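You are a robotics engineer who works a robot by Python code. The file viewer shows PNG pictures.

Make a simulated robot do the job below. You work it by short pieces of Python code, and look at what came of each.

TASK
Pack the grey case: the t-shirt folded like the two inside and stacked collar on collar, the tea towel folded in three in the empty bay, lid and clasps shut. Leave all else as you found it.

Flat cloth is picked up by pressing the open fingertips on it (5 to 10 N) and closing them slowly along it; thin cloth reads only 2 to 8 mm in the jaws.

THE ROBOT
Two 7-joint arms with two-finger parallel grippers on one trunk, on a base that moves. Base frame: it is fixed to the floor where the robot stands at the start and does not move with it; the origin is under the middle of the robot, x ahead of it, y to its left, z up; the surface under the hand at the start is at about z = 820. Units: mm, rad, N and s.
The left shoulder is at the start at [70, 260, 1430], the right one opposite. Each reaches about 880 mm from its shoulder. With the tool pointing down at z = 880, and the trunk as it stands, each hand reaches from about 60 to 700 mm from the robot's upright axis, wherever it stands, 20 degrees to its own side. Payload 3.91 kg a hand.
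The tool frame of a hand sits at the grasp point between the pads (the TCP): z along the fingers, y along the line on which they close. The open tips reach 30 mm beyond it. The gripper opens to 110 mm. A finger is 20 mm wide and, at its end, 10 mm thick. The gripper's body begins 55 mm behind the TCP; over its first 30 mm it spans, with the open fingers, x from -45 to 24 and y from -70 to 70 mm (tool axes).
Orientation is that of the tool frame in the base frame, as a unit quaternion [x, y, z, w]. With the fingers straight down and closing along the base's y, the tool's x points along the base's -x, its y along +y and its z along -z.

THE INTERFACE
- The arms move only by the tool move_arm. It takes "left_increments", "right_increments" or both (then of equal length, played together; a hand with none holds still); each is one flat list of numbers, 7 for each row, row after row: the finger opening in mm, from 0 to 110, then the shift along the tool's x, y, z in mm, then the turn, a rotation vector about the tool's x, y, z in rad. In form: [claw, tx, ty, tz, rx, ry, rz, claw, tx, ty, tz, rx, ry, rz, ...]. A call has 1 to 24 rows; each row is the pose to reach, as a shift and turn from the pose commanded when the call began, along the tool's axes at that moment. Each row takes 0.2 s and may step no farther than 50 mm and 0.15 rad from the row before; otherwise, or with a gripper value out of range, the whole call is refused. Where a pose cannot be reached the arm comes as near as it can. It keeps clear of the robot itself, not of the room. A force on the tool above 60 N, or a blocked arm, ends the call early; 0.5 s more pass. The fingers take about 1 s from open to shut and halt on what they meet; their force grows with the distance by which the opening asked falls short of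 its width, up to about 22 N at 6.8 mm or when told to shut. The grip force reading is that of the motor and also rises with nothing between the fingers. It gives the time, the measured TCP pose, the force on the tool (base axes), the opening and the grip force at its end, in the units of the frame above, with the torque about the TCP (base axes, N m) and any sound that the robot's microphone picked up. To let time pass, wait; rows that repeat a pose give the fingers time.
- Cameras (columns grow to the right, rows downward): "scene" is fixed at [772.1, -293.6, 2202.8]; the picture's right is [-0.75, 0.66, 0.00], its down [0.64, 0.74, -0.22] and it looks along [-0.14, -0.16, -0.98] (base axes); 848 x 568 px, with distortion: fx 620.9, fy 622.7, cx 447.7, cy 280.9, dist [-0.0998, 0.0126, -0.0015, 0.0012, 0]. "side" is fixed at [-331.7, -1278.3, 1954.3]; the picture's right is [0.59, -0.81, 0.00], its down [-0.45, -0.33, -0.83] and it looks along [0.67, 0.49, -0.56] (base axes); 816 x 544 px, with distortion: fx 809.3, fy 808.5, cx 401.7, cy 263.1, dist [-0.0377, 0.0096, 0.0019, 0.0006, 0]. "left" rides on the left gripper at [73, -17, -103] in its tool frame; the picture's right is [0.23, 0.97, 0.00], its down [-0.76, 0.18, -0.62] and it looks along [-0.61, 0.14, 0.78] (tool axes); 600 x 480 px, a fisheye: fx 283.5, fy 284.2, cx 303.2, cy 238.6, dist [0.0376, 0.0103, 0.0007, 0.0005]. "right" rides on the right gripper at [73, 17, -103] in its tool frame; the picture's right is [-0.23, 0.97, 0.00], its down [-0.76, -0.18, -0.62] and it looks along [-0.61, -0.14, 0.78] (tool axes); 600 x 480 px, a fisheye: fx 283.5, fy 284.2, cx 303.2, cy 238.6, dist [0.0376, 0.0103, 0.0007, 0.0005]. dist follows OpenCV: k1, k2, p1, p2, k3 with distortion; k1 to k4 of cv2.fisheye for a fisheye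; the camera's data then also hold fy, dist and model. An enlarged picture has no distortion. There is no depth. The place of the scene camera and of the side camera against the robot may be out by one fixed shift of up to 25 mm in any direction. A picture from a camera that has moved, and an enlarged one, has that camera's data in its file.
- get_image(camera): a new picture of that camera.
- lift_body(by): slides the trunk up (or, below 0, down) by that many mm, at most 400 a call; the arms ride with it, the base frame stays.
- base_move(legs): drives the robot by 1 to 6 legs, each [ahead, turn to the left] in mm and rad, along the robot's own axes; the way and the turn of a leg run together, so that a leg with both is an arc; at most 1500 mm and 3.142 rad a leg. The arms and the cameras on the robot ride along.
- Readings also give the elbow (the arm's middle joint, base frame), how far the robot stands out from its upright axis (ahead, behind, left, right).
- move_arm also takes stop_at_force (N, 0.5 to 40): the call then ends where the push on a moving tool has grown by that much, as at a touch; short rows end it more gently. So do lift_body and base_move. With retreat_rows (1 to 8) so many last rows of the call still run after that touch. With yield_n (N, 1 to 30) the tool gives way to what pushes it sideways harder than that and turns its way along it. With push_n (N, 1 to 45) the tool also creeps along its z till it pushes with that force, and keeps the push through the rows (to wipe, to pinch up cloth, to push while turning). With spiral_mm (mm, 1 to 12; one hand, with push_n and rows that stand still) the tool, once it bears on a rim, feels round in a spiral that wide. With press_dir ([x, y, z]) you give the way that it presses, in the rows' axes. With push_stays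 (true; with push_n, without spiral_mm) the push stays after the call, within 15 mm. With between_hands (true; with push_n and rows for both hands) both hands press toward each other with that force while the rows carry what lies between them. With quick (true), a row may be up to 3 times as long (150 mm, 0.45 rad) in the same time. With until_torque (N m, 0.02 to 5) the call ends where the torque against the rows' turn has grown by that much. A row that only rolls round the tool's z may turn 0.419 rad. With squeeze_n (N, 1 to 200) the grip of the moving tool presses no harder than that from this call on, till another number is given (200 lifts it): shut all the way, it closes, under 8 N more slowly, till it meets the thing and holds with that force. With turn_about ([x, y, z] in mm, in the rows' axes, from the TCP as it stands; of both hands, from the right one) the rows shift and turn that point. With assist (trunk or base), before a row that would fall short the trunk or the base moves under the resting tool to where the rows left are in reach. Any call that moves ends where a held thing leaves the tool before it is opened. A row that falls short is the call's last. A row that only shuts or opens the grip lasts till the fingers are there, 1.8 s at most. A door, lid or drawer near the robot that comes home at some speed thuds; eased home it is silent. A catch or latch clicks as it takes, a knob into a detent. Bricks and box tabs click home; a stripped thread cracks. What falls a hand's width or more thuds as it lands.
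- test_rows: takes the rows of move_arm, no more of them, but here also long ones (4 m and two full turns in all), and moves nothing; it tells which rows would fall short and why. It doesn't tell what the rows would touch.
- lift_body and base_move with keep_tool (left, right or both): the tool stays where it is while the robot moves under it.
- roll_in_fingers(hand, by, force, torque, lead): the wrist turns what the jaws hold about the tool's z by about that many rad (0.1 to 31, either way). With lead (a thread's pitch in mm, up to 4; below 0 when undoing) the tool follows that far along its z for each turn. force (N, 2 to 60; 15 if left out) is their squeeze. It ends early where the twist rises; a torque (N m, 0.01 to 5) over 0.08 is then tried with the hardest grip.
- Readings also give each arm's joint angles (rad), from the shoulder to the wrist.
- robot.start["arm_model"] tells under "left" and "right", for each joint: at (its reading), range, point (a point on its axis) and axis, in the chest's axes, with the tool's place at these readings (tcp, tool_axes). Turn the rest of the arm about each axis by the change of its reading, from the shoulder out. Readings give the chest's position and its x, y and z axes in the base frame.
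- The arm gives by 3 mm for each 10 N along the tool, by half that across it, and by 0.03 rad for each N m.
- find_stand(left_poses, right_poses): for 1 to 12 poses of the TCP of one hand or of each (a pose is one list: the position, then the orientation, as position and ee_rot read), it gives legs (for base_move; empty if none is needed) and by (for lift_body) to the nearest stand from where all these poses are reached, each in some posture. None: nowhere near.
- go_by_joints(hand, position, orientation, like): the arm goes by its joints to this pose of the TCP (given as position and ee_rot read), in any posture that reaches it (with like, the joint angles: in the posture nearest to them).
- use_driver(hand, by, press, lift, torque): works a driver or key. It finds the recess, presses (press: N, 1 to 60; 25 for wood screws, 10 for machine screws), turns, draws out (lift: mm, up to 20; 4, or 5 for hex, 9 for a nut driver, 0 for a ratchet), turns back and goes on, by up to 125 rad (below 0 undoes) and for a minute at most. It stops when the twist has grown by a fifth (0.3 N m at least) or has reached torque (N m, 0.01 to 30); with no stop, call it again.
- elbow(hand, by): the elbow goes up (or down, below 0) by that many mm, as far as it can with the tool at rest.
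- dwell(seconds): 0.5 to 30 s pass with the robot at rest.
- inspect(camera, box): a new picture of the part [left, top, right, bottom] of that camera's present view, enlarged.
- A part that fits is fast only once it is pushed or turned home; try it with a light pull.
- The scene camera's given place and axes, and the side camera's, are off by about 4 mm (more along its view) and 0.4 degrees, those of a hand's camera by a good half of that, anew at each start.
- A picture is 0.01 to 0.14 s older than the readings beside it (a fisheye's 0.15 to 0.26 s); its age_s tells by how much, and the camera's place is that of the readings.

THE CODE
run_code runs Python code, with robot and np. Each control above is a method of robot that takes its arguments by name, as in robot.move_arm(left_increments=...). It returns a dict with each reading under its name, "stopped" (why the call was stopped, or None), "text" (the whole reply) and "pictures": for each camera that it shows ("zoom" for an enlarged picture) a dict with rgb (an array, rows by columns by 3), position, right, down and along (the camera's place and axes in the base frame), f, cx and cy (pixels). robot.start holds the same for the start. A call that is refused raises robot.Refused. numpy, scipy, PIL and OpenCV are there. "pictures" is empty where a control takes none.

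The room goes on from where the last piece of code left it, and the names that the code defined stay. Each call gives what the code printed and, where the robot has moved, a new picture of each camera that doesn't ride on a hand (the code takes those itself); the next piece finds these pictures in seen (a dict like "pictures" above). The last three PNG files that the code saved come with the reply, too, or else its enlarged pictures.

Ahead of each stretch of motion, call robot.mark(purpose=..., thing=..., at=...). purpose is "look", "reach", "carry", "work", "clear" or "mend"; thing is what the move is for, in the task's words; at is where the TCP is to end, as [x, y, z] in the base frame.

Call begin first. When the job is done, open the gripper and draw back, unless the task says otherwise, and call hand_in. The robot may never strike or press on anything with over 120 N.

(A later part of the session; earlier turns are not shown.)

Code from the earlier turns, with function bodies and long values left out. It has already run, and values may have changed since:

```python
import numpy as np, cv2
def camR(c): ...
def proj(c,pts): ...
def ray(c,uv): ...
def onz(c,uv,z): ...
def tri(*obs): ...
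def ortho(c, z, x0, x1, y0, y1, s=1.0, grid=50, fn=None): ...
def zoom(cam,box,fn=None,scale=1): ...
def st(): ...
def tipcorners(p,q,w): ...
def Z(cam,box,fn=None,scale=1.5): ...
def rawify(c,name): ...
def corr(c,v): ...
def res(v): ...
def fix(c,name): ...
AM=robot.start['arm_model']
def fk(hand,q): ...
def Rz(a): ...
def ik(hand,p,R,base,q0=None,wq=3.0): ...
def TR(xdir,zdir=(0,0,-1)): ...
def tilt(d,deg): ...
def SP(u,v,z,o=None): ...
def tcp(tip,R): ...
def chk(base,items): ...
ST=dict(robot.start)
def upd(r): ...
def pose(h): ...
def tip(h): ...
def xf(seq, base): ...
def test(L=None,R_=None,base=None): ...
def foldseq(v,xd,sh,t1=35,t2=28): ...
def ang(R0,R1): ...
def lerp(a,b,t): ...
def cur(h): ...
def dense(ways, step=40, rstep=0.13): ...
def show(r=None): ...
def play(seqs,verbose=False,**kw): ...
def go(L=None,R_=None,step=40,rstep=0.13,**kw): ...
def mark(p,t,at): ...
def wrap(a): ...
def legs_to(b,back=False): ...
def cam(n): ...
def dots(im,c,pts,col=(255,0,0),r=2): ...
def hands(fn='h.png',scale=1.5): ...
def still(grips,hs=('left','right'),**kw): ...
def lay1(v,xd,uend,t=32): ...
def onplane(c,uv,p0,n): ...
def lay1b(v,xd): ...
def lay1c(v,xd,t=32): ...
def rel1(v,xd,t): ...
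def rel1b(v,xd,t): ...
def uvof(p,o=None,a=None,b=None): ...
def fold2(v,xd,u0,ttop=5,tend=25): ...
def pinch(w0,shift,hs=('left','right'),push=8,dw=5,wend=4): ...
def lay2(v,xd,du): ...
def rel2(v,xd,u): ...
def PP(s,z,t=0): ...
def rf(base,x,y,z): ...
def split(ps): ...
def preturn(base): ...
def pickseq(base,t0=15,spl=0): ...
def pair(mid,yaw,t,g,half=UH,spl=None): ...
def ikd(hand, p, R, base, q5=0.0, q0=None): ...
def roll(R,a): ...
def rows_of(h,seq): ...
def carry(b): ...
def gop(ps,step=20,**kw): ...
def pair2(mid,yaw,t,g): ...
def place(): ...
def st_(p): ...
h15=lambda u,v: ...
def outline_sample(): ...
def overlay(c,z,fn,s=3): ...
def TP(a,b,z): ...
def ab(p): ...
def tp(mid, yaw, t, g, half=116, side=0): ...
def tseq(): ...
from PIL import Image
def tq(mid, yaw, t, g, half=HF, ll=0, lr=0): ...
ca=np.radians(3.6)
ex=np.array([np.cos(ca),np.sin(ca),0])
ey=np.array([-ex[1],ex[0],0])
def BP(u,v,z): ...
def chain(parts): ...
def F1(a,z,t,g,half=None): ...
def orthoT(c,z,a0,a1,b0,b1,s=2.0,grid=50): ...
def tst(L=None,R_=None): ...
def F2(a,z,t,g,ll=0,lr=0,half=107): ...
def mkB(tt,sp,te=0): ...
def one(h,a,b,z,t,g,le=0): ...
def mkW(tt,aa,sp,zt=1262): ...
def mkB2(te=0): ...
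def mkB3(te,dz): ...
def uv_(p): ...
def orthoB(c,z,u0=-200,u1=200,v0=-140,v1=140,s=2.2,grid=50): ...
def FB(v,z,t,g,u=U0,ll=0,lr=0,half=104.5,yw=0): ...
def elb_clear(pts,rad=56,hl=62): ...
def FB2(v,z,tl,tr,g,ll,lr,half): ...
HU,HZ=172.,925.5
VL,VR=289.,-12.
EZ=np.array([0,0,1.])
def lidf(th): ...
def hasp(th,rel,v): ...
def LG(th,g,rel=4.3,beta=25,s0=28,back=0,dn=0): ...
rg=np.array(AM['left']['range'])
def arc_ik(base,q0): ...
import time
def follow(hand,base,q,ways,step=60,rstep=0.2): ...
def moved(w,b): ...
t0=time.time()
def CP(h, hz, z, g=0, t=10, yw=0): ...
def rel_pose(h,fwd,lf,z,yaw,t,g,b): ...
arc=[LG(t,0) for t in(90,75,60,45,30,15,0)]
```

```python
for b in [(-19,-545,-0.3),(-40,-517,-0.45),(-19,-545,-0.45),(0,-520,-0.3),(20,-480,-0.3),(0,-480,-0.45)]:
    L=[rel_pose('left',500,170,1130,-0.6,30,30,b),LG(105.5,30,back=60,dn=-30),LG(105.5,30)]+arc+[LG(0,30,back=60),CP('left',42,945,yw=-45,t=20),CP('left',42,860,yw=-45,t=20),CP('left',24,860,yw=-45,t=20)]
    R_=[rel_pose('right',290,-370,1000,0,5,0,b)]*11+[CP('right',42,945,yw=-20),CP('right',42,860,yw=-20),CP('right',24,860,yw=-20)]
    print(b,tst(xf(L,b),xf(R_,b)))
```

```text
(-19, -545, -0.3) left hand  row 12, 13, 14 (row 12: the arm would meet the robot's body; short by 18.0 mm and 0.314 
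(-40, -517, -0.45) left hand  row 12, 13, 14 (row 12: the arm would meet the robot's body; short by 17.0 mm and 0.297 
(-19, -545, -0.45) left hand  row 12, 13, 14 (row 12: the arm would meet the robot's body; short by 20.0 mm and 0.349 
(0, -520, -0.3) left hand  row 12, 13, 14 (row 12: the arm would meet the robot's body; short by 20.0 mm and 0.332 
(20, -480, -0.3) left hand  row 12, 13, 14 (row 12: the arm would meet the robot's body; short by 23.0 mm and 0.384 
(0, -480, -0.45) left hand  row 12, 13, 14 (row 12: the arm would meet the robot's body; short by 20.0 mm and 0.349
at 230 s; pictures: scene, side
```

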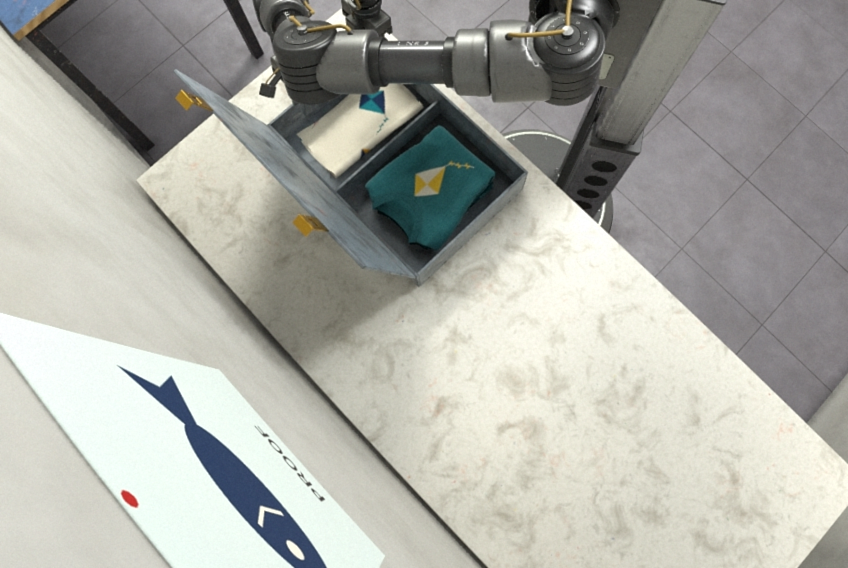

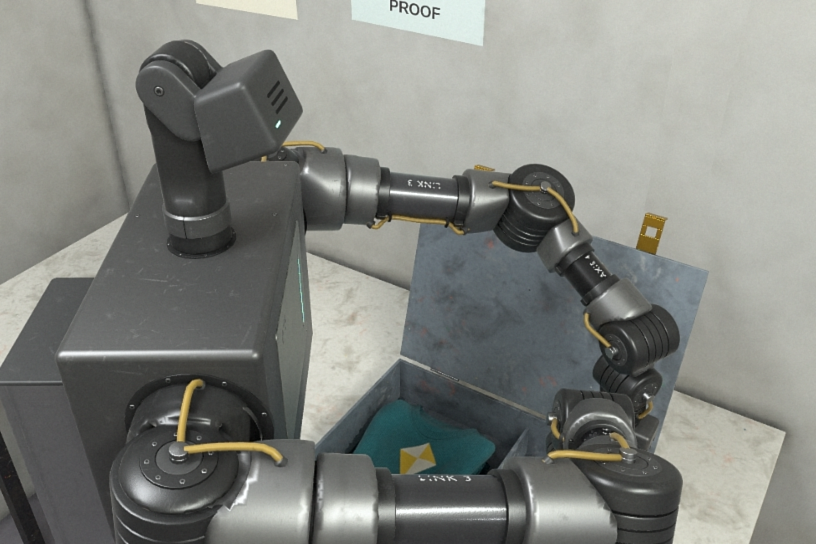

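```python
def boxpts(x0,x1,y0,y1,z0,z1,n=4):
    g=np.stack(np.meshgrid(np.linspace(x0,x1,n),np.linspace(y0,y1,n),np.linspace(z0,z1,n),indexing='ij'),-1).reshape(-1,3); return g
def handpts(h,g):
    s=-1 if h=='left' else 1
    return {'fing':np.vstack([boxpts(-10,10,g/2,g/2+10,5,30),boxpts(-10,10,-g/2-10,-g/2,5,30),boxpts(-14,14,g/2,g/2+18,-55,5),boxpts(-14,14,-g/2-18,-g/2,-55,5)]),
            'body':boxpts(-45,24,-70,70,-110,-55,6),'cam':boxpts(60,106,s*17-25,s*17+25,-138,-92),'wrist':boxpts(-50,50,-50,50,-240,-110)}
def dbox(P,o,A,lo,hi):
    Q=(P-o)@A; return np.linalg.norm(np.maximum(0,np.maximum(lo-Q,Q-hi)),axis=1)
def clear(h,w,th,rels=(4.3,4.3),skip=()):
    t,R,g=w; out={}; d,n=lidf(th)
    for k,P in handpts(h,g).items():
        P=tcp(t,R)+P@R.T
        ds={'lid':dbox(P,BP(HU,0,HZ),np.stack([d,ey,n],1),np.array([0,-111,-5]),np.array([344,388,0])).min(),
            'case':dbox(P,BP(0,0,0),np.stack([ex,ey,EZ],1),np.array([-172,-111,820]),np.array([172,388,920])).min(),
            'table':dbox(P,BP(0,0,0),np.stack([ex,ey,EZ],1),np.array([-250,-270,790]),np.array([470,1400,820])).min()}
        for nm,v,rel in(('hL',VL,rels[0]),('hR',VR,rels[1])):
            o,s,m=hasp(th,rel,v); A=np.stack([s,ey,m],1)
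            ds[nm]=min(dbox(P,o,A,np.array([0,-16,-1.3]),np.array([57,16,1.3])).min(),dbox(P,o,A,np.array([54,-16,0]),np.array([57,16,16])).min())
        for kk,v in ds.items():
            if kk not in skip: out[k+'-'+kk]=v
    k=min(out,key=out.get); return k,round(out[k],1)
def pathclear(h,ways,th,**kw):
    res=[]
    for a,b in zip(ways[:-1],ways[1:]):
        res.append(min((clear(h,lerp(a,b,k/10),th,**kw) for k in range(1,11)),key=lambda x:x[1]))
    return res
b3=(-19,-545,-0.35)
Lp=rel_pose('left',500,170,1130,-0.6,30,34,b3); Rp=rel_pose('right',290,-370,1000,0,5,0,b3)
def unmoved(w,b): return xf([w],b)[0]
print('retract L',pathclear('left',[cur('left'),unmoved(Lp,b3)],105.5),np.round(unmoved(Lp,b3)[0]))
print('retract R',pathclear('right',[cur('right'),unmoved(Rp,b3)],105.5),np.round(unmoved(Rp,b3)[0]))
print('turn',[clear('left',rel_pose('left',500,170,1130,-0.6,30,34,(b3[0],b3[1],hh_)),105.5) for hh_ in(-0.9,-0.7,-0.5,-0.35,-0.25)])
wi=[Lp,LG(105.5,34,back=85,dn=-90),LG(105.5,34,back=55),LG(105.5,34),LG(105.5,3)]
print('in',pathclear('left',wi,105.5))
print('arc',[clear('left',LG(t,3),t,skip=('hL',)) for t in(90,45,10,0)])
print('right park',[clear('right',Rp,t) for t in(45,20,0)])
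L=wi[:4]+arc+[LG(0,30,back=60),LG(0,30,back=150,dn=60)]; L+=[L[-1]]*6
R_=[Rp]*11+[Rp,CP('right',42,945,yw=-20),CP('right',42,860,yw=-20),CP('right',24,860,yw=-20),CP('right',70,950,yw=-20)]
R_+=[(w[0]+(VL-VR)*ey,w[1],w[2]) for w in R_[-4:-1]]
print(len(L),len(R_),tst(xf(L,b3),xf(R_,b3)))
```

```text
retract L [('cam-lid', np.float64(42.4))] [ 517. -973. 1130.]
retract R [('fing-case', np.float64(47.6))] [  -40. -1131.  1000.]
turn [('cam-lid', np.float64(185.0)), ('cam-lid', np.float64(152.1)), ('cam-lid', np.float64(144.3)), ('fing-lid', np.float64(151.7)), ('fing-lid', np.float64(166.4))]
in [('fing-lid', np.float64(66.8)), ('fing-hL', np.float64(11.7)), ('fing-hL', np.float64(3.0)), ('fing-hL', np.float64(0.2))]
arc [('fing-lid', np.float64(12.6)), ('fing-lid', np.float64(12.6)), ('fing-lid', np.float64(12.6)), ('fing-lid', np.float64(12.6))]
right park [('body-hR', np.float64(189.5)), ('body-hR', np.float64(85.6)), ('fing-hR', np.float64(129.6))]
19 19 OK
at 230 s; pictures: scene, side
```

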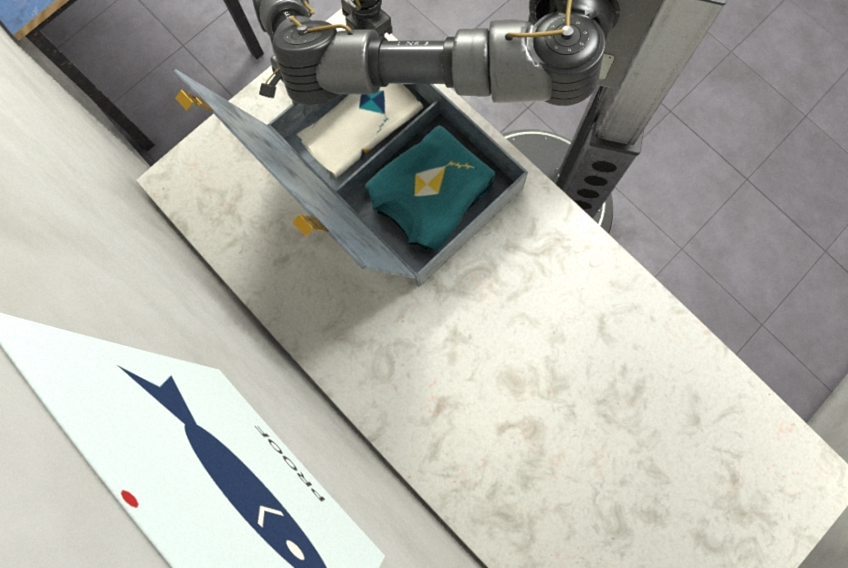

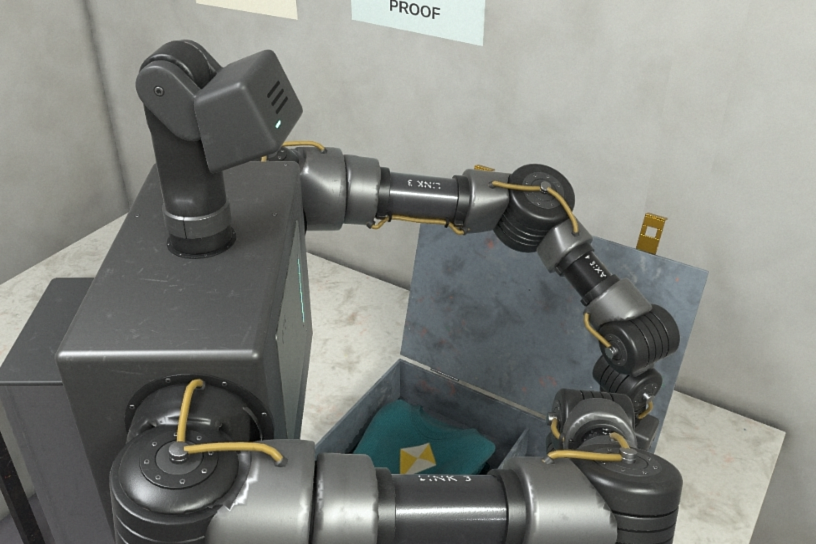

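```python
bs=tuple(ST['robot x, y, heading'])+(ST['chest position'][2],)
q=np.array(ST['left_joint angles']); a=cur('left'); b=unmoved(Lp,b3); ec=[]
for k in range(1,7):
    t,R,g=lerp(a,b,k/6); q,e,pts=ik('left',tcp(t,R),R,bs,q0=q); ec.append(round(elb_clear(pts)[0]))
print(ec,pts[3].round())
if min(ec)>25:
    mark('clear','tea towel',tcp(b[0],b[1]))
    go([b],[unmoved(Rp,b3)],step=42); show()
    G0=LG(105.5,34); mark('reach','lid',tcp(G0[0],G0[1]))
    r=upd(robot.base_move(legs=[[-165,0],[0,0.59]])); show()
    zs=Z('scene',[250,20,550,300],'a.png',1.4); zd=Z('side',[270,330,690,544],'b.png',1.4)
```

```text
[92, 84, 69, 64, 63, 64] [ 694. -684. 1440.]
left: tip [ 516.9 -973.3 1130. ] z [ 0.02 -0.5  -0.87] F [ 1.3 -0.2 -0.3] w 32.3 gf 0.0 q [ 1.62  0.73 -1.8   2.26 -1.04 -0.5   0.81] elb [695.0, -684.0, 1437.0]
right: tip [  -40.5 -1129.2  1001.9] z [ 0.04 -0.07 -1.  ] F [-0.1  0.   0.5] w 0.0 gf 17.1 q [ 1.46  1.1  -2.17  2.45 -1.1  -0.64  1.23] elb [-230.0, -1242.0, 1389.0]
base [80.5, -676.4, -0.925] chest z 1427.7 t 232.9 stopped None
left: tip [ 506.8 -551.1 1130.4] z [ 0.29 -0.4  -0.87] F [ 1.4  0.5 -0.5] w 32.3 gf 0.1 q [ 1.62  0.73 -1.8   2.26 -1.04 -0.49  0.81] elb [494.0, -211.0, 1436.0]
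right: tip [ 128.4 -990.1 1002. ] z [ 0.08 -0.03 -1.  ] F [-0.2  0.3 -0.2] w 0.0 gf 17.7 q [ 1.46  1.1  -2.17  2.45 -1.1  -0.64  1.23] elb [33.0, -1189.0, 1389.0]
base [-23.5, -549.3, -0.334] chest z 1427.7 t 236.2 stopped None
at 236 s; pictures: scene, side, a.png, b.png
```

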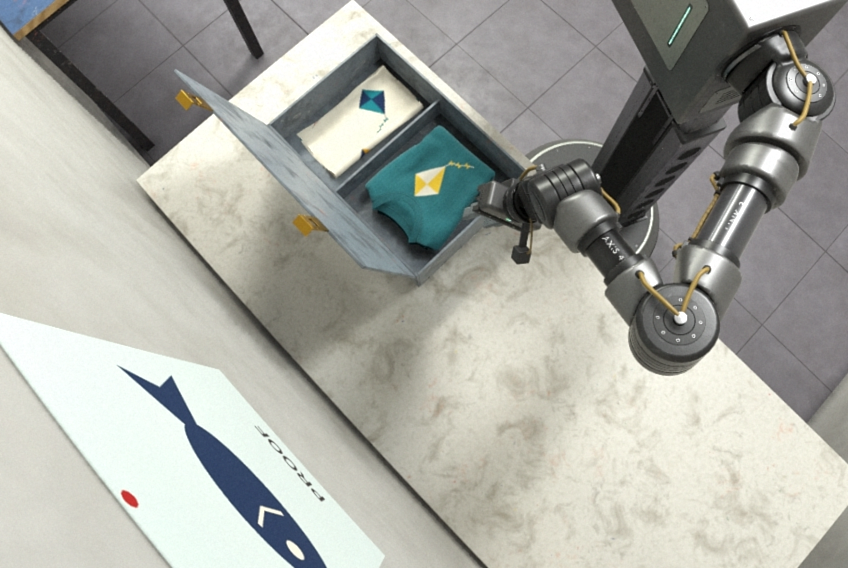

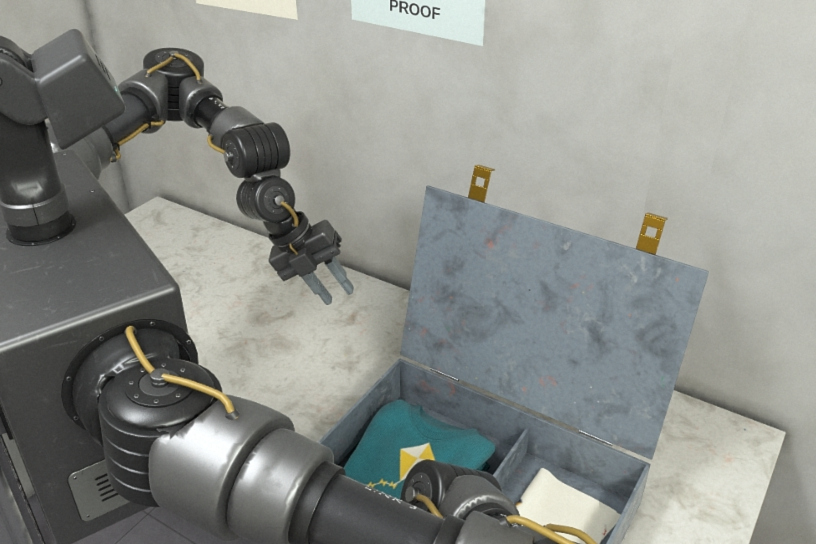

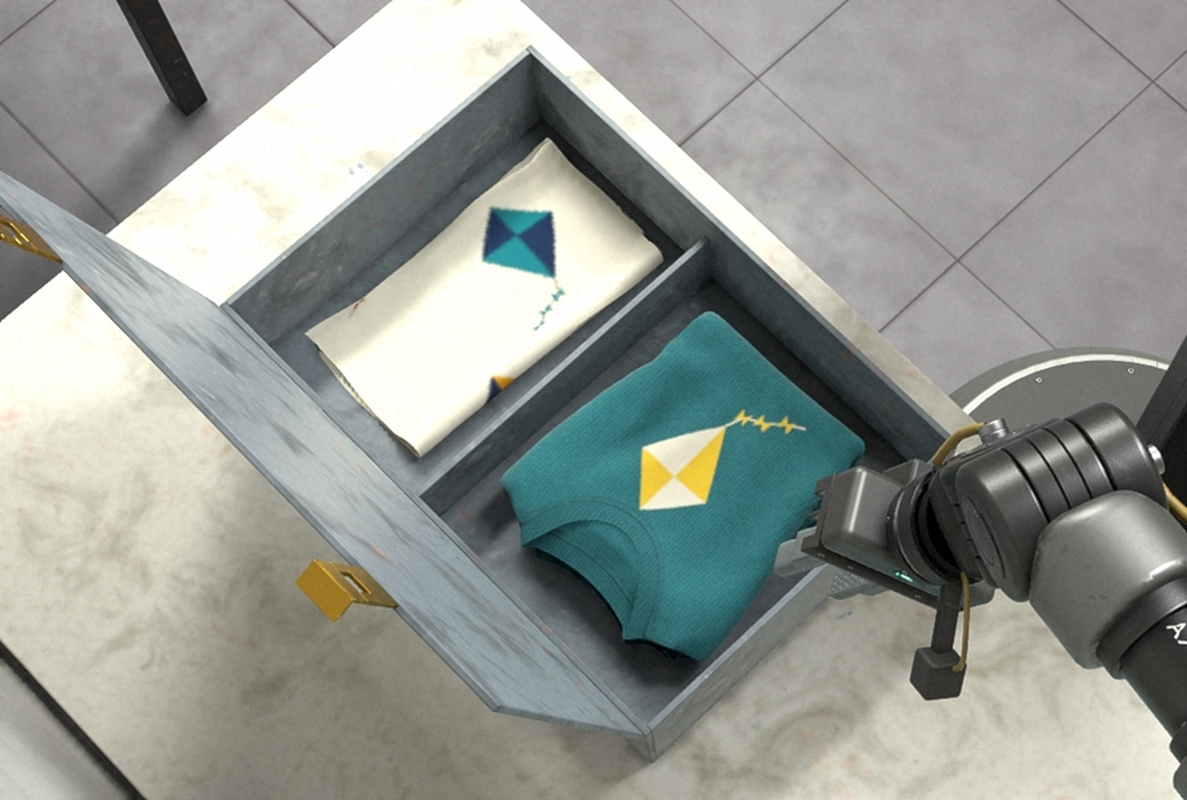

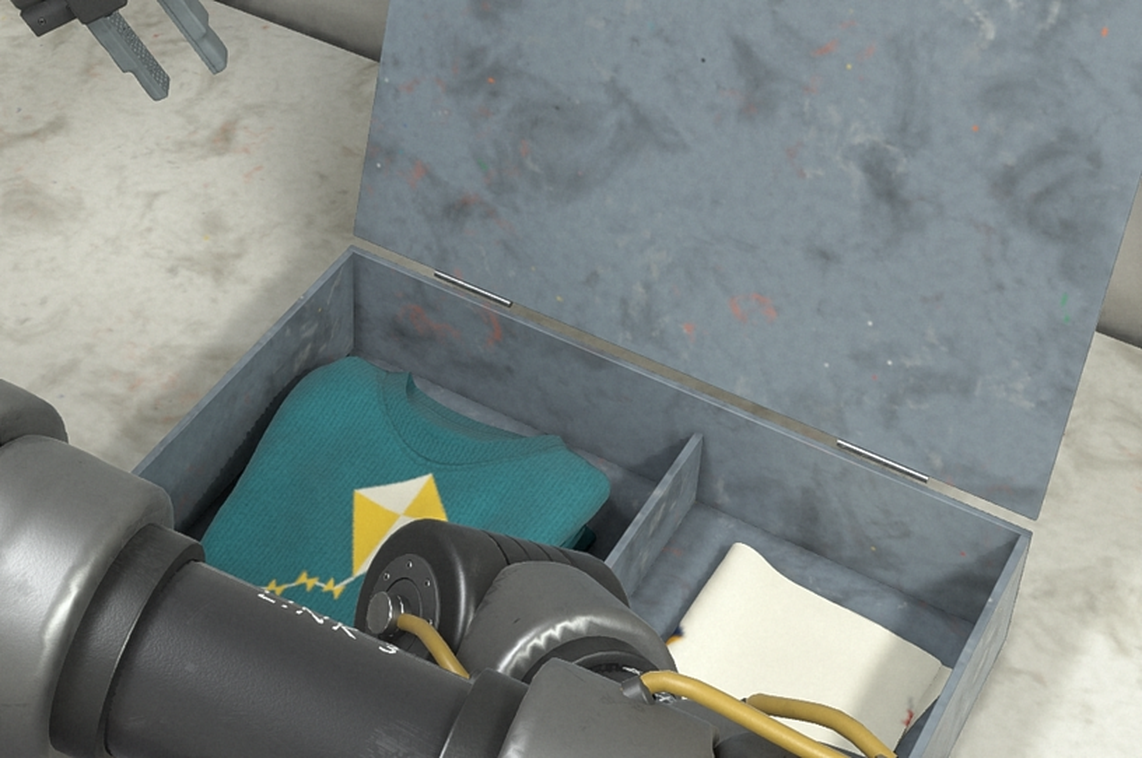

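```python
wi=[LG(105.5,34,back=85,dn=-90),LG(105.5,34,back=62,dn=-15),LG(105.5,34,back=50)]
print(pathclear('left',[cur('left')]+wi,105.5))
t=tst(wi+[LG(105.5,34)]+[LG(x,0) for x in(95,85,75,65,55,45,35,25,15,8,0)]+[LG(0,30,back=60)],None); print(t)
if t=='OK':
    go(wi,None,step=35,rstep=0.12); show(); cl=cam('left')
    def drawhasp(c,th,rel,v,im,col=(255,0,0)):
        o,s,m=hasp(th,rel,v)
        for P in([o+a*s+b*ey-1.3*m for a,b in[(0,-16),(57,-16),(57,16),(0,16),(0,-16)]],[o+57*s+b*ey+k*m for k,b in[(-1.3,-16),(16,-16),(16,16),(-1.3,16)]]):
            cv2.polylines(im,[proj(c,np.array(P)).round().astype(np.int32)],False,col,1)
        return im
    zl=Z('left',[200,90,420,310],None,1.4); Image.fromarray(drawhasp(zl,105.5,4.3,VL,zl['rgb'].copy())).save('a.png')
    zs=Z('scene',[260,170,400,290],'b.png',1.3)
```

```text
[('fing-lid', np.float64(67.2)), ('fing-hL', np.float64(17.8)), ('fing-hL', np.float64(8.2))]
OK
left: tip [ 741.4 -652.3 1297.5] z [-0.09 -0.91 -0.4 ] F [ 4.9  1.7 -1.3] w 32.3 gf 0.1 q [ 1.57  0.5  -1.52  0.81 -0.75  0.87  1.34] elb [512.0, -298.0, 1429.0]
right: tip [ 128.6 -990.3 1001.9] z [ 0.08 -0.03 -1.  ] F [-0.1 -0.1  0. ] w 0.0 gf 17.2 q [ 1.46  1.1  -2.17  2.45 -1.1  -0.64  1.23] elb [33.0, -1189.0, 1389.0]
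base [-23.5, -549.3, -0.334] chest z 1427.4 t 240.3 stopped None
at 240 s; pictures: scene, side, a.png, b.png
```

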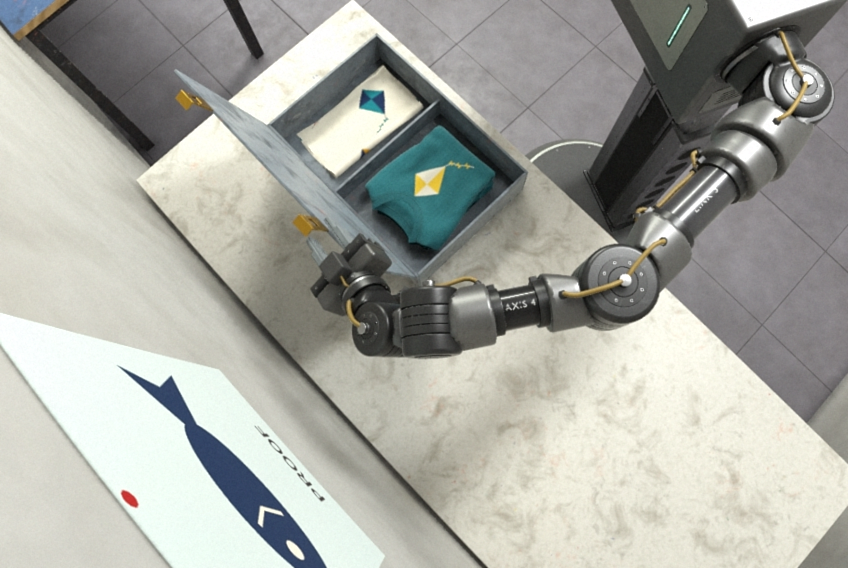

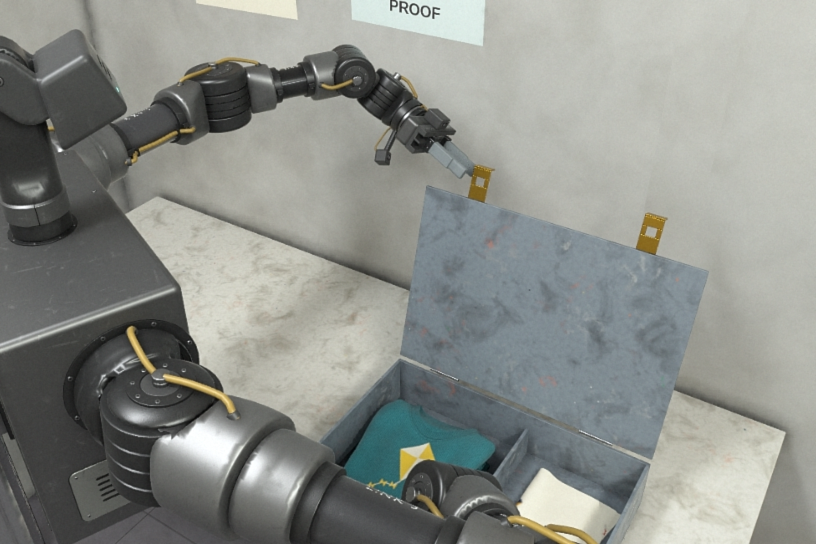

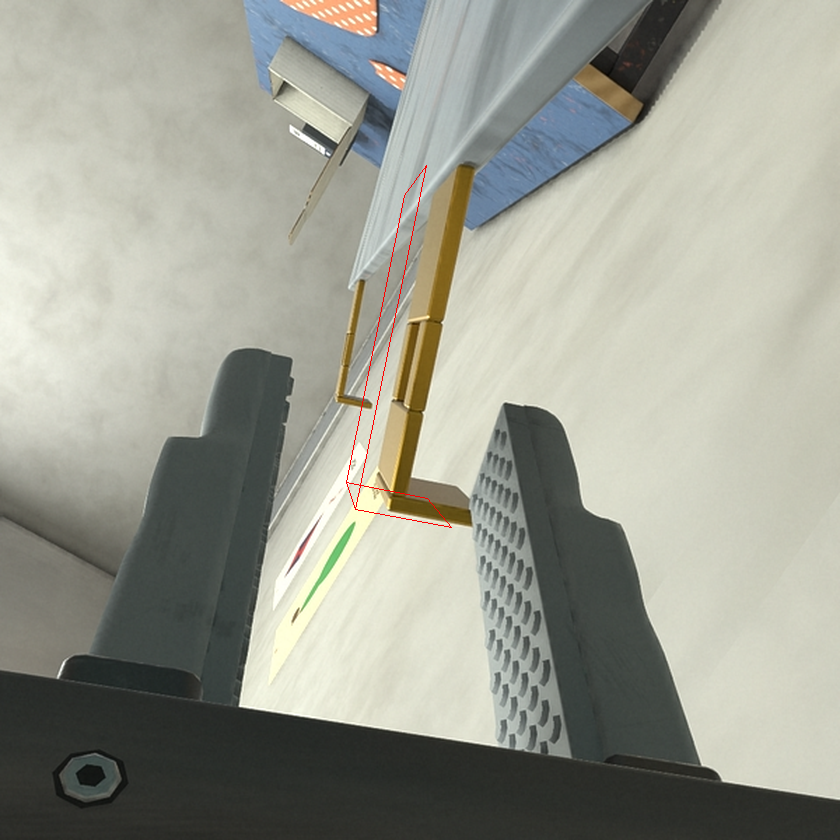

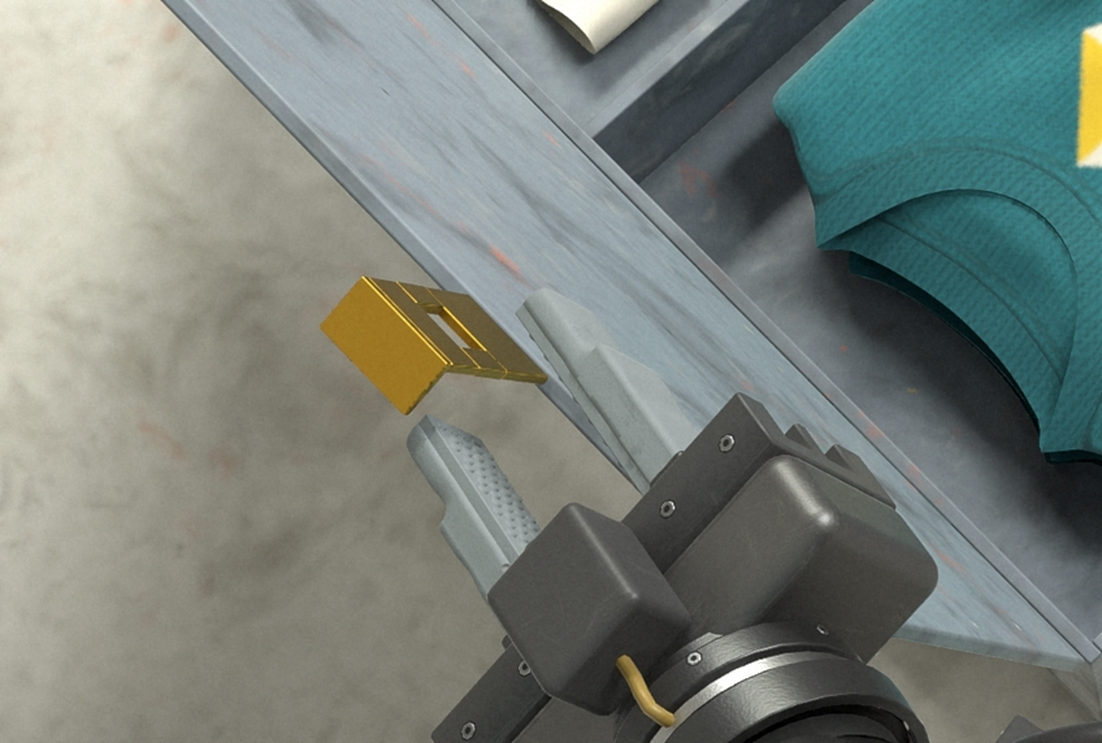

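```python
P,R=pose('left'); w_=ST['left_grip_width']/2
for x in(10,-10):
    for y in(-w_,w_):
        p=P+R@[x,y,30]; print(x,y,proj(zl,p).round(),proj(zs,p).round())
o,s,m=hasp(105.5,4.3,VL)
for nm,a,b in[('base',(457,165),(546,377)),('win bottom',(423,321),(505,370)),('win top',(410,411),(478,366)),('tip',(390,509),(448,362))]:
    p,e=tri((zl,a),(zs,b)); print(nm,np.round([(p-o)@s,(p-o)@ey,(p-o)@m],1),e)
print(np.round([(tip('left')-o)@s,(tip('left')-o)@ey,(tip('left')-o)@m],1), R.T@m, zl['f'])
```

```text
10 -16.15 [301. 342.] [572. 370.]
10 16.15 [506. 386.] [491. 464.]
-10 -16.15 [280. 454.] [518. 342.]
-10 16.15 [470. 492.] [435. 438.]
base [-1.9 14.4  1.8] [2.1, 2.1]
win bottom [23.2 14.6  1.5] [2.3, 2.3]
win top [38.1 14.6  1.9] [2.8, 2.8]
tip [55.3 14.9  1.9] [3.0, 3.0]
[40.4 26.9  0.4] [-1.17771284e-03  9.99999286e-01 -2.01719691e-04] 946.2599999999999
at 240 s; pictures: none, as the robot has not moved
```

```python
zd=Z('side',[420,130,520,215],None,1.4); im=zd['rgb'].copy(); drawhasp(zd,105.5,4.3,VL,im)
def drawfing(c,h,im):
    P,R=pose(h); w_=ST[h+'_grip_width']/2
    for y in(-w_,w_):
        Q=np.array([P+R@[x,y,z] for x,z in[(10,0),(10,30),(-10,30),(-10,0)]]); cv2.polylines(im,[proj(c,Q).round().astype(np.int32)],False,(0,255,0),1)
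    return im
Image.fromarray(drawfing(zd,'left',im)).save('a.png')
im=zs['rgb'].copy(); drawhasp(zs,105.5,4.3,VL,im); Image.fromarray(drawfing(zs,'left',im)[200:560,280:760]).resize((1200,900),Image.LANCZOS).save('b.png')
im=zl['rgb'].copy(); drawhasp(zl,105.5,4.3,VL,im); Image.fromarray(drawfing(zl,'left',im)[130:600,180:650]).resize((940,940),Image.LANCZOS).save('c.png')
```

```text
at 240 s; pictures: a.png, b.png, c.png
```

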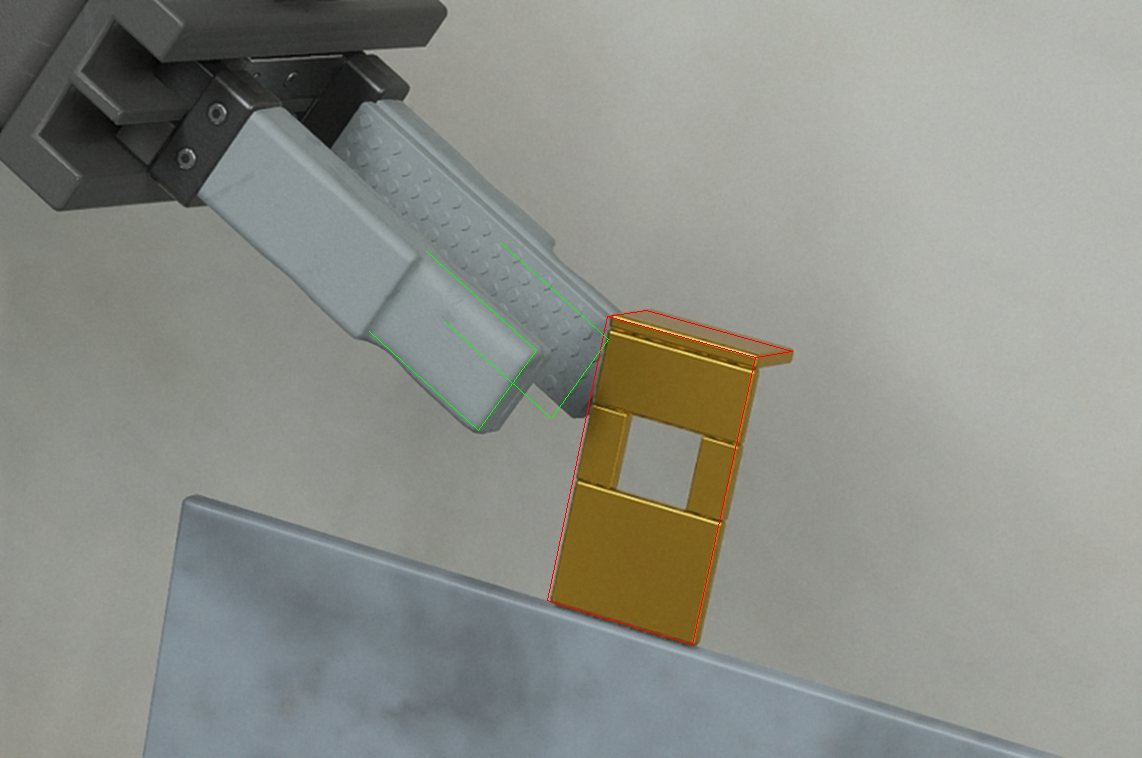

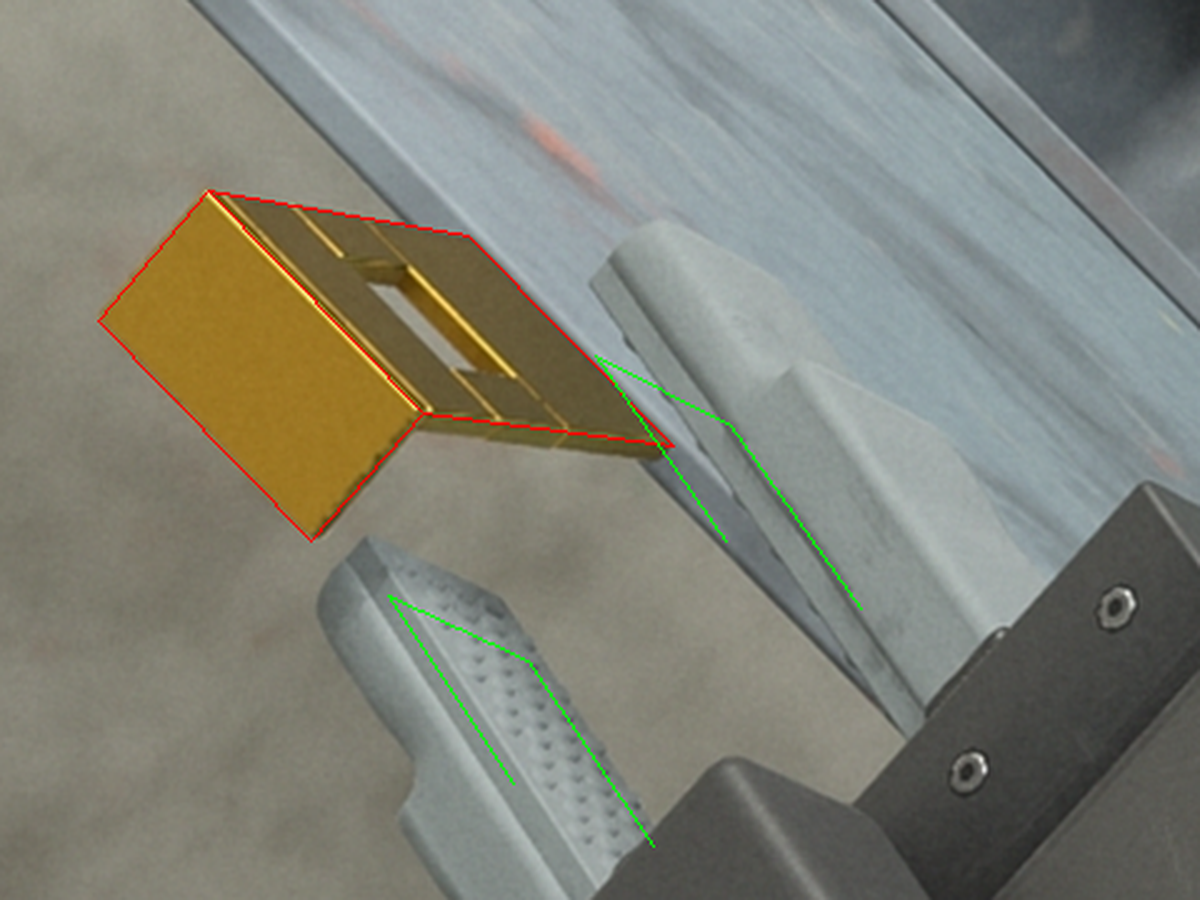

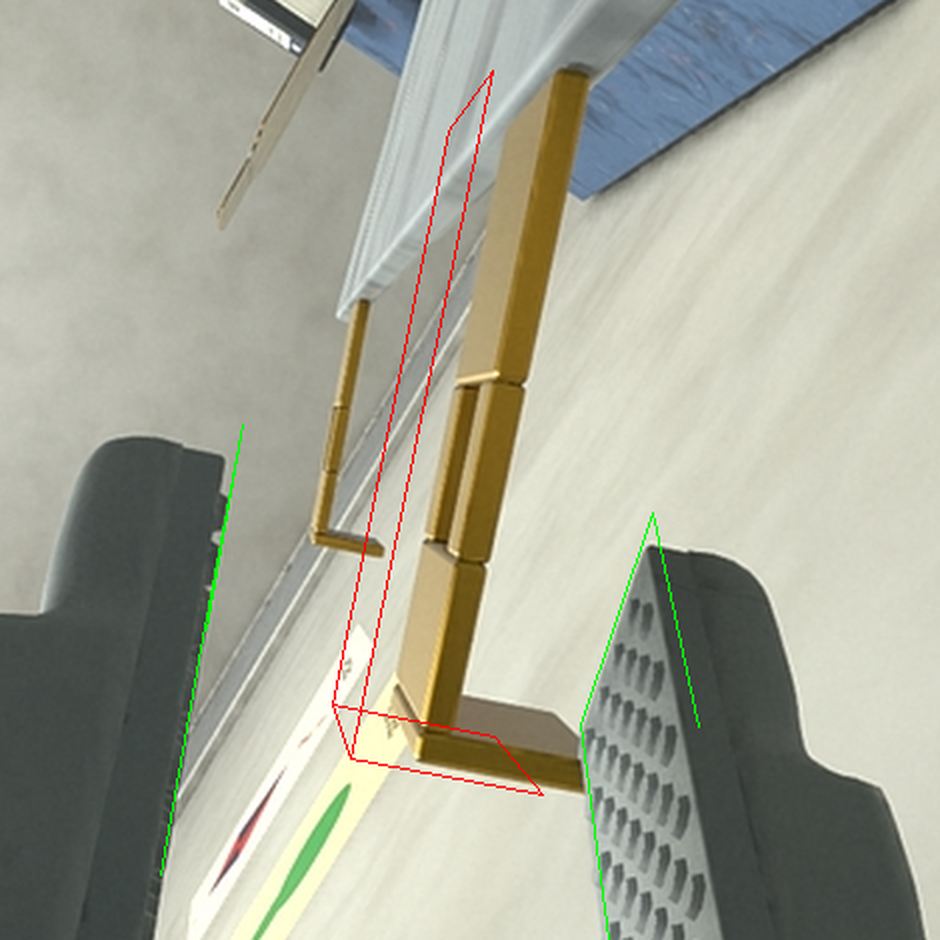

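```python
HZ=924.5; VL=292.5; RL=344.5; TH0=106.2; REL=3.6
def hasp(th,rel,v):
    d,n=lidf(th); o=BP(HU,v,HZ)+RL*d-1.8*n; s,m=lidf(th+rel); return o,s,m
o2,s2,m2=hasp(TH0,REL,VL); print(np.round([(o2-o)@s,(o2-o)@ey,(o2-o)@m],1))
F0=np.array(ST['left_contact_force'])
go([LG(TH0,30,rel=REL,back=34),LG(TH0,24,rel=REL)],None,step=14); show()
print('dF',np.array(ST['left_contact_force'])-F0)
F0=np.array(ST['left_contact_force']); T0=np.array(ST['left_ft_torque'])
r=still([12,0,0],hs=('left',),squeeze_n=14); show(); print(r['text'].split('\n')[-3:])
print('dF',np.array(ST['left_contact_force'])-F0,np.array(ST['left_ft_torque'])-T0)
zl=Z('left',[200,90,420,310],'a.png',1.4); zd=Z('side',[420,130,520,215],'b.png',1.2)
```

```text
[-2.3  3.5  4.7]
left: tip [ 740.2 -693.5 1274.1] z [-0.09 -0.91 -0.4 ] F [ 4.7  1.9 -1.6] w 23.3 gf 0.1 q [ 1.54  0.39 -1.53  0.72 -0.71  0.86  1.34] elb [512.0, -338.0, 1416.0]
right: tip [ 128.3 -989.7 1002.2] z [ 0.08 -0.04 -1.  ] F [0.2 0.  0.6] w 0.0 gf 17.4 q [ 1.46  1.1  -2.17  2.45 -1.1  -0.64  1.23] elb [33.0, -1189.0, 1389.0]
base [-23.5, -549.4, -0.334] chest z 1427.4 t 242.0 stopped None
dF [-0.2  0.2 -0.3]
left: tip [ 739.9 -694.2 1274.9] z [-0.08 -0.91 -0.4 ] F [ 3.4  0.  -0.4] w 2.9 gf 12.3 q [ 1.54  0.4  -1.52  0.73 -0.71  0.85  1.34] elb [513.0, -336.0, 1416.0]
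right: tip [ 128.  -990.  1002.1] z [ 0.08 -0.03 -1.  ] F [ 0.  -0.1  0.3] w 0.0 gf 17.4 q [ 1.46  1.1  -2.17  2.45 -1.1  -0.64  1.23] elb [32.0, -1189.0, 1389.0]
base [-23.5, -549.3, -0.334] chest z 1427.4 t 243.6 stopped None
['stands out: [800.0, 280.0, 440.0, 660.0]', 'chest position: [-19.9, -550.3, 1427.4]', 'chest axes: [[0.943, -0.3329, 0.0002], [0.3329, 0.943, 0.0004], [-0.0003, -0.0003, 1.0]]']
dF [-1.3 -1.9  1.2] [ 0.04 -0.07  0.3 ]
at 244 s; pictures: scene, side, a.png, b.png
```

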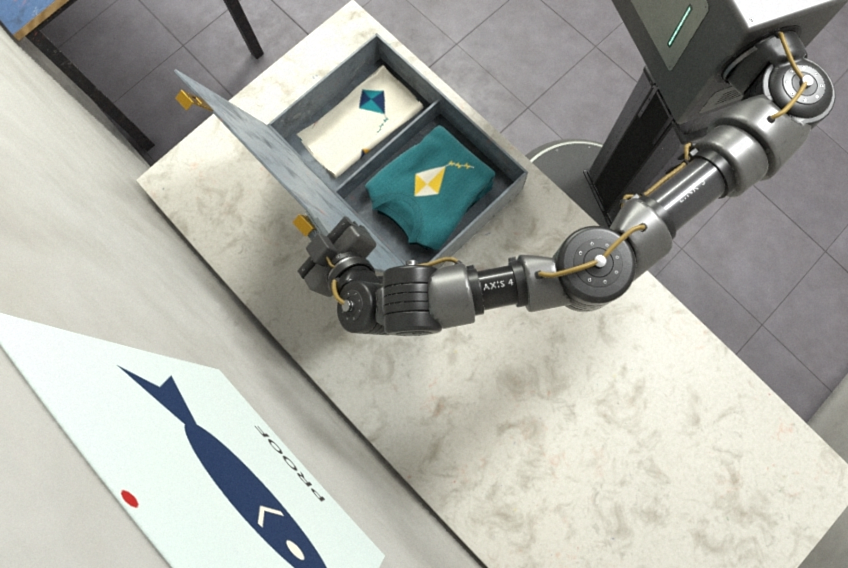

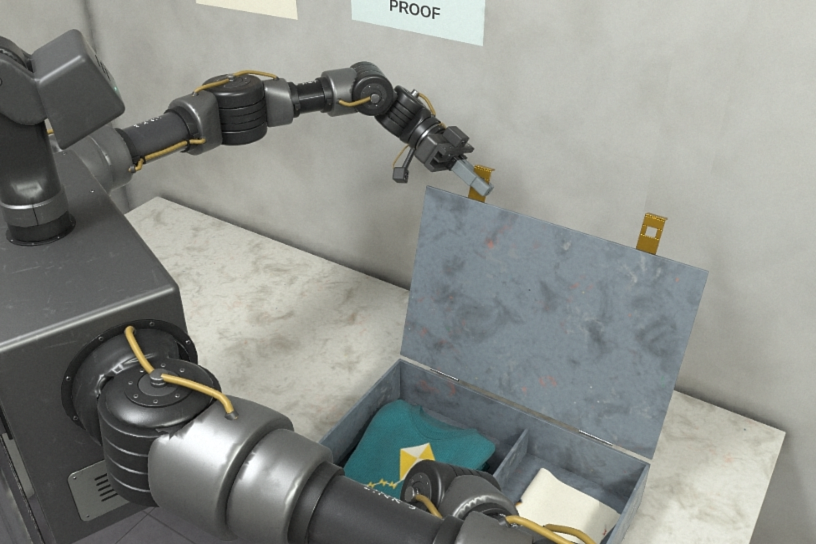

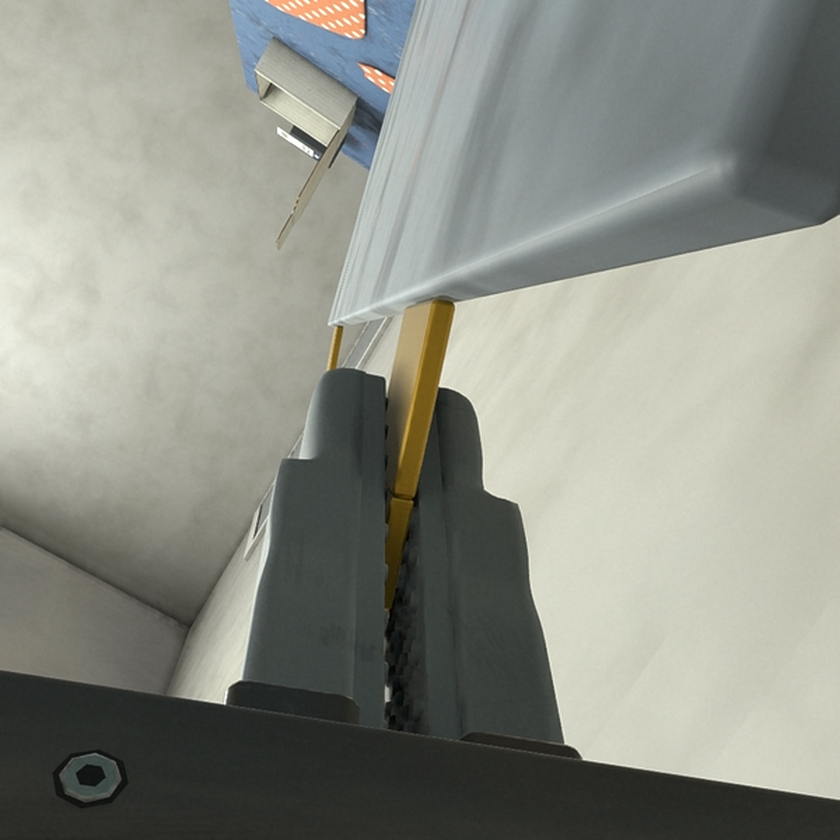

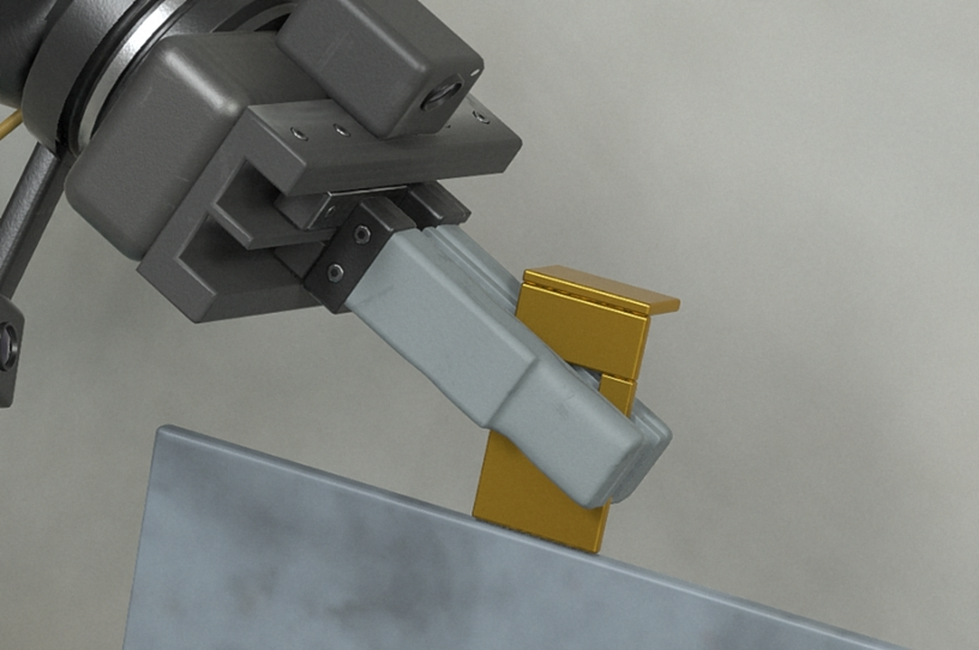

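```python
def arcrows(t0,t1,r0,r1,step=3.5,dR=(0,0)):
    n=int(np.ceil(abs(t1-t0)/step)); out=[]
    for k in range(1,n+1):
        f=k/n; th=t0+(t1-t0)*f; t,R,g=LG(th,0,rel=r0+(r1-r0)*f); out.append((t+lidf(th)[0]*(dR[0]+(dR[1]-dR[0])*f),R,g))
    return out
def rep(th):
    d,n=lidf(th); F=np.array(ST['left_contact_force']); print('theta',th,'F radial %.1f normal %.1f along hinge %.1f'%(F@d,F@n,F@ey),'T',ST['left_ft_torque'],'w',ST['left_grip_width'],'err',np.round(tip('left')-last[0],1))
E=LG(0,0,rel=0); mark('work','lid',tcp(E[0],E[1]))
w=arcrows(TH0,62,REL,0); last=w[-1]
t=tst(w,None); print(t)
if t=='OK':
    play({'left':w}); show(); rep(62)
    zl=Z('left',[200,90,420,310],'a.png',1.2)
```

```text
OK
left: tip [ 467.7 -711.4 1243. ] z [ 0.25 -0.89 -0.37] F [ 4.7 -1.7 -4.5] w 3.1 gf 12.8 q [ 1.25  0.71 -1.45  2.28 -0.38 -0.65  1.02] elb [483.0, -215.0, 1333.0]
right: tip [ 128.8 -990.6 1001.8] z [ 0.08 -0.03 -1.  ] F [-0.1  0.   0.5] w 0.0 gf 17.3 q [ 1.46  1.1  -2.17  2.45 -1.1  -0.64  1.23] elb [32.0, -1189.0, 1389.0]
base [-23.5, -549.4, -0.334] chest z 1427.7 t 246.7 stopped None
theta 62 F radial -6.1 normal 1.9 along hinge -2.0 T [-0.32, 0.11, -0.53] w 3.1 err [ 0.4 -0.2 -2. ]
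at 247 s; pictures: scene, side, a.png
```

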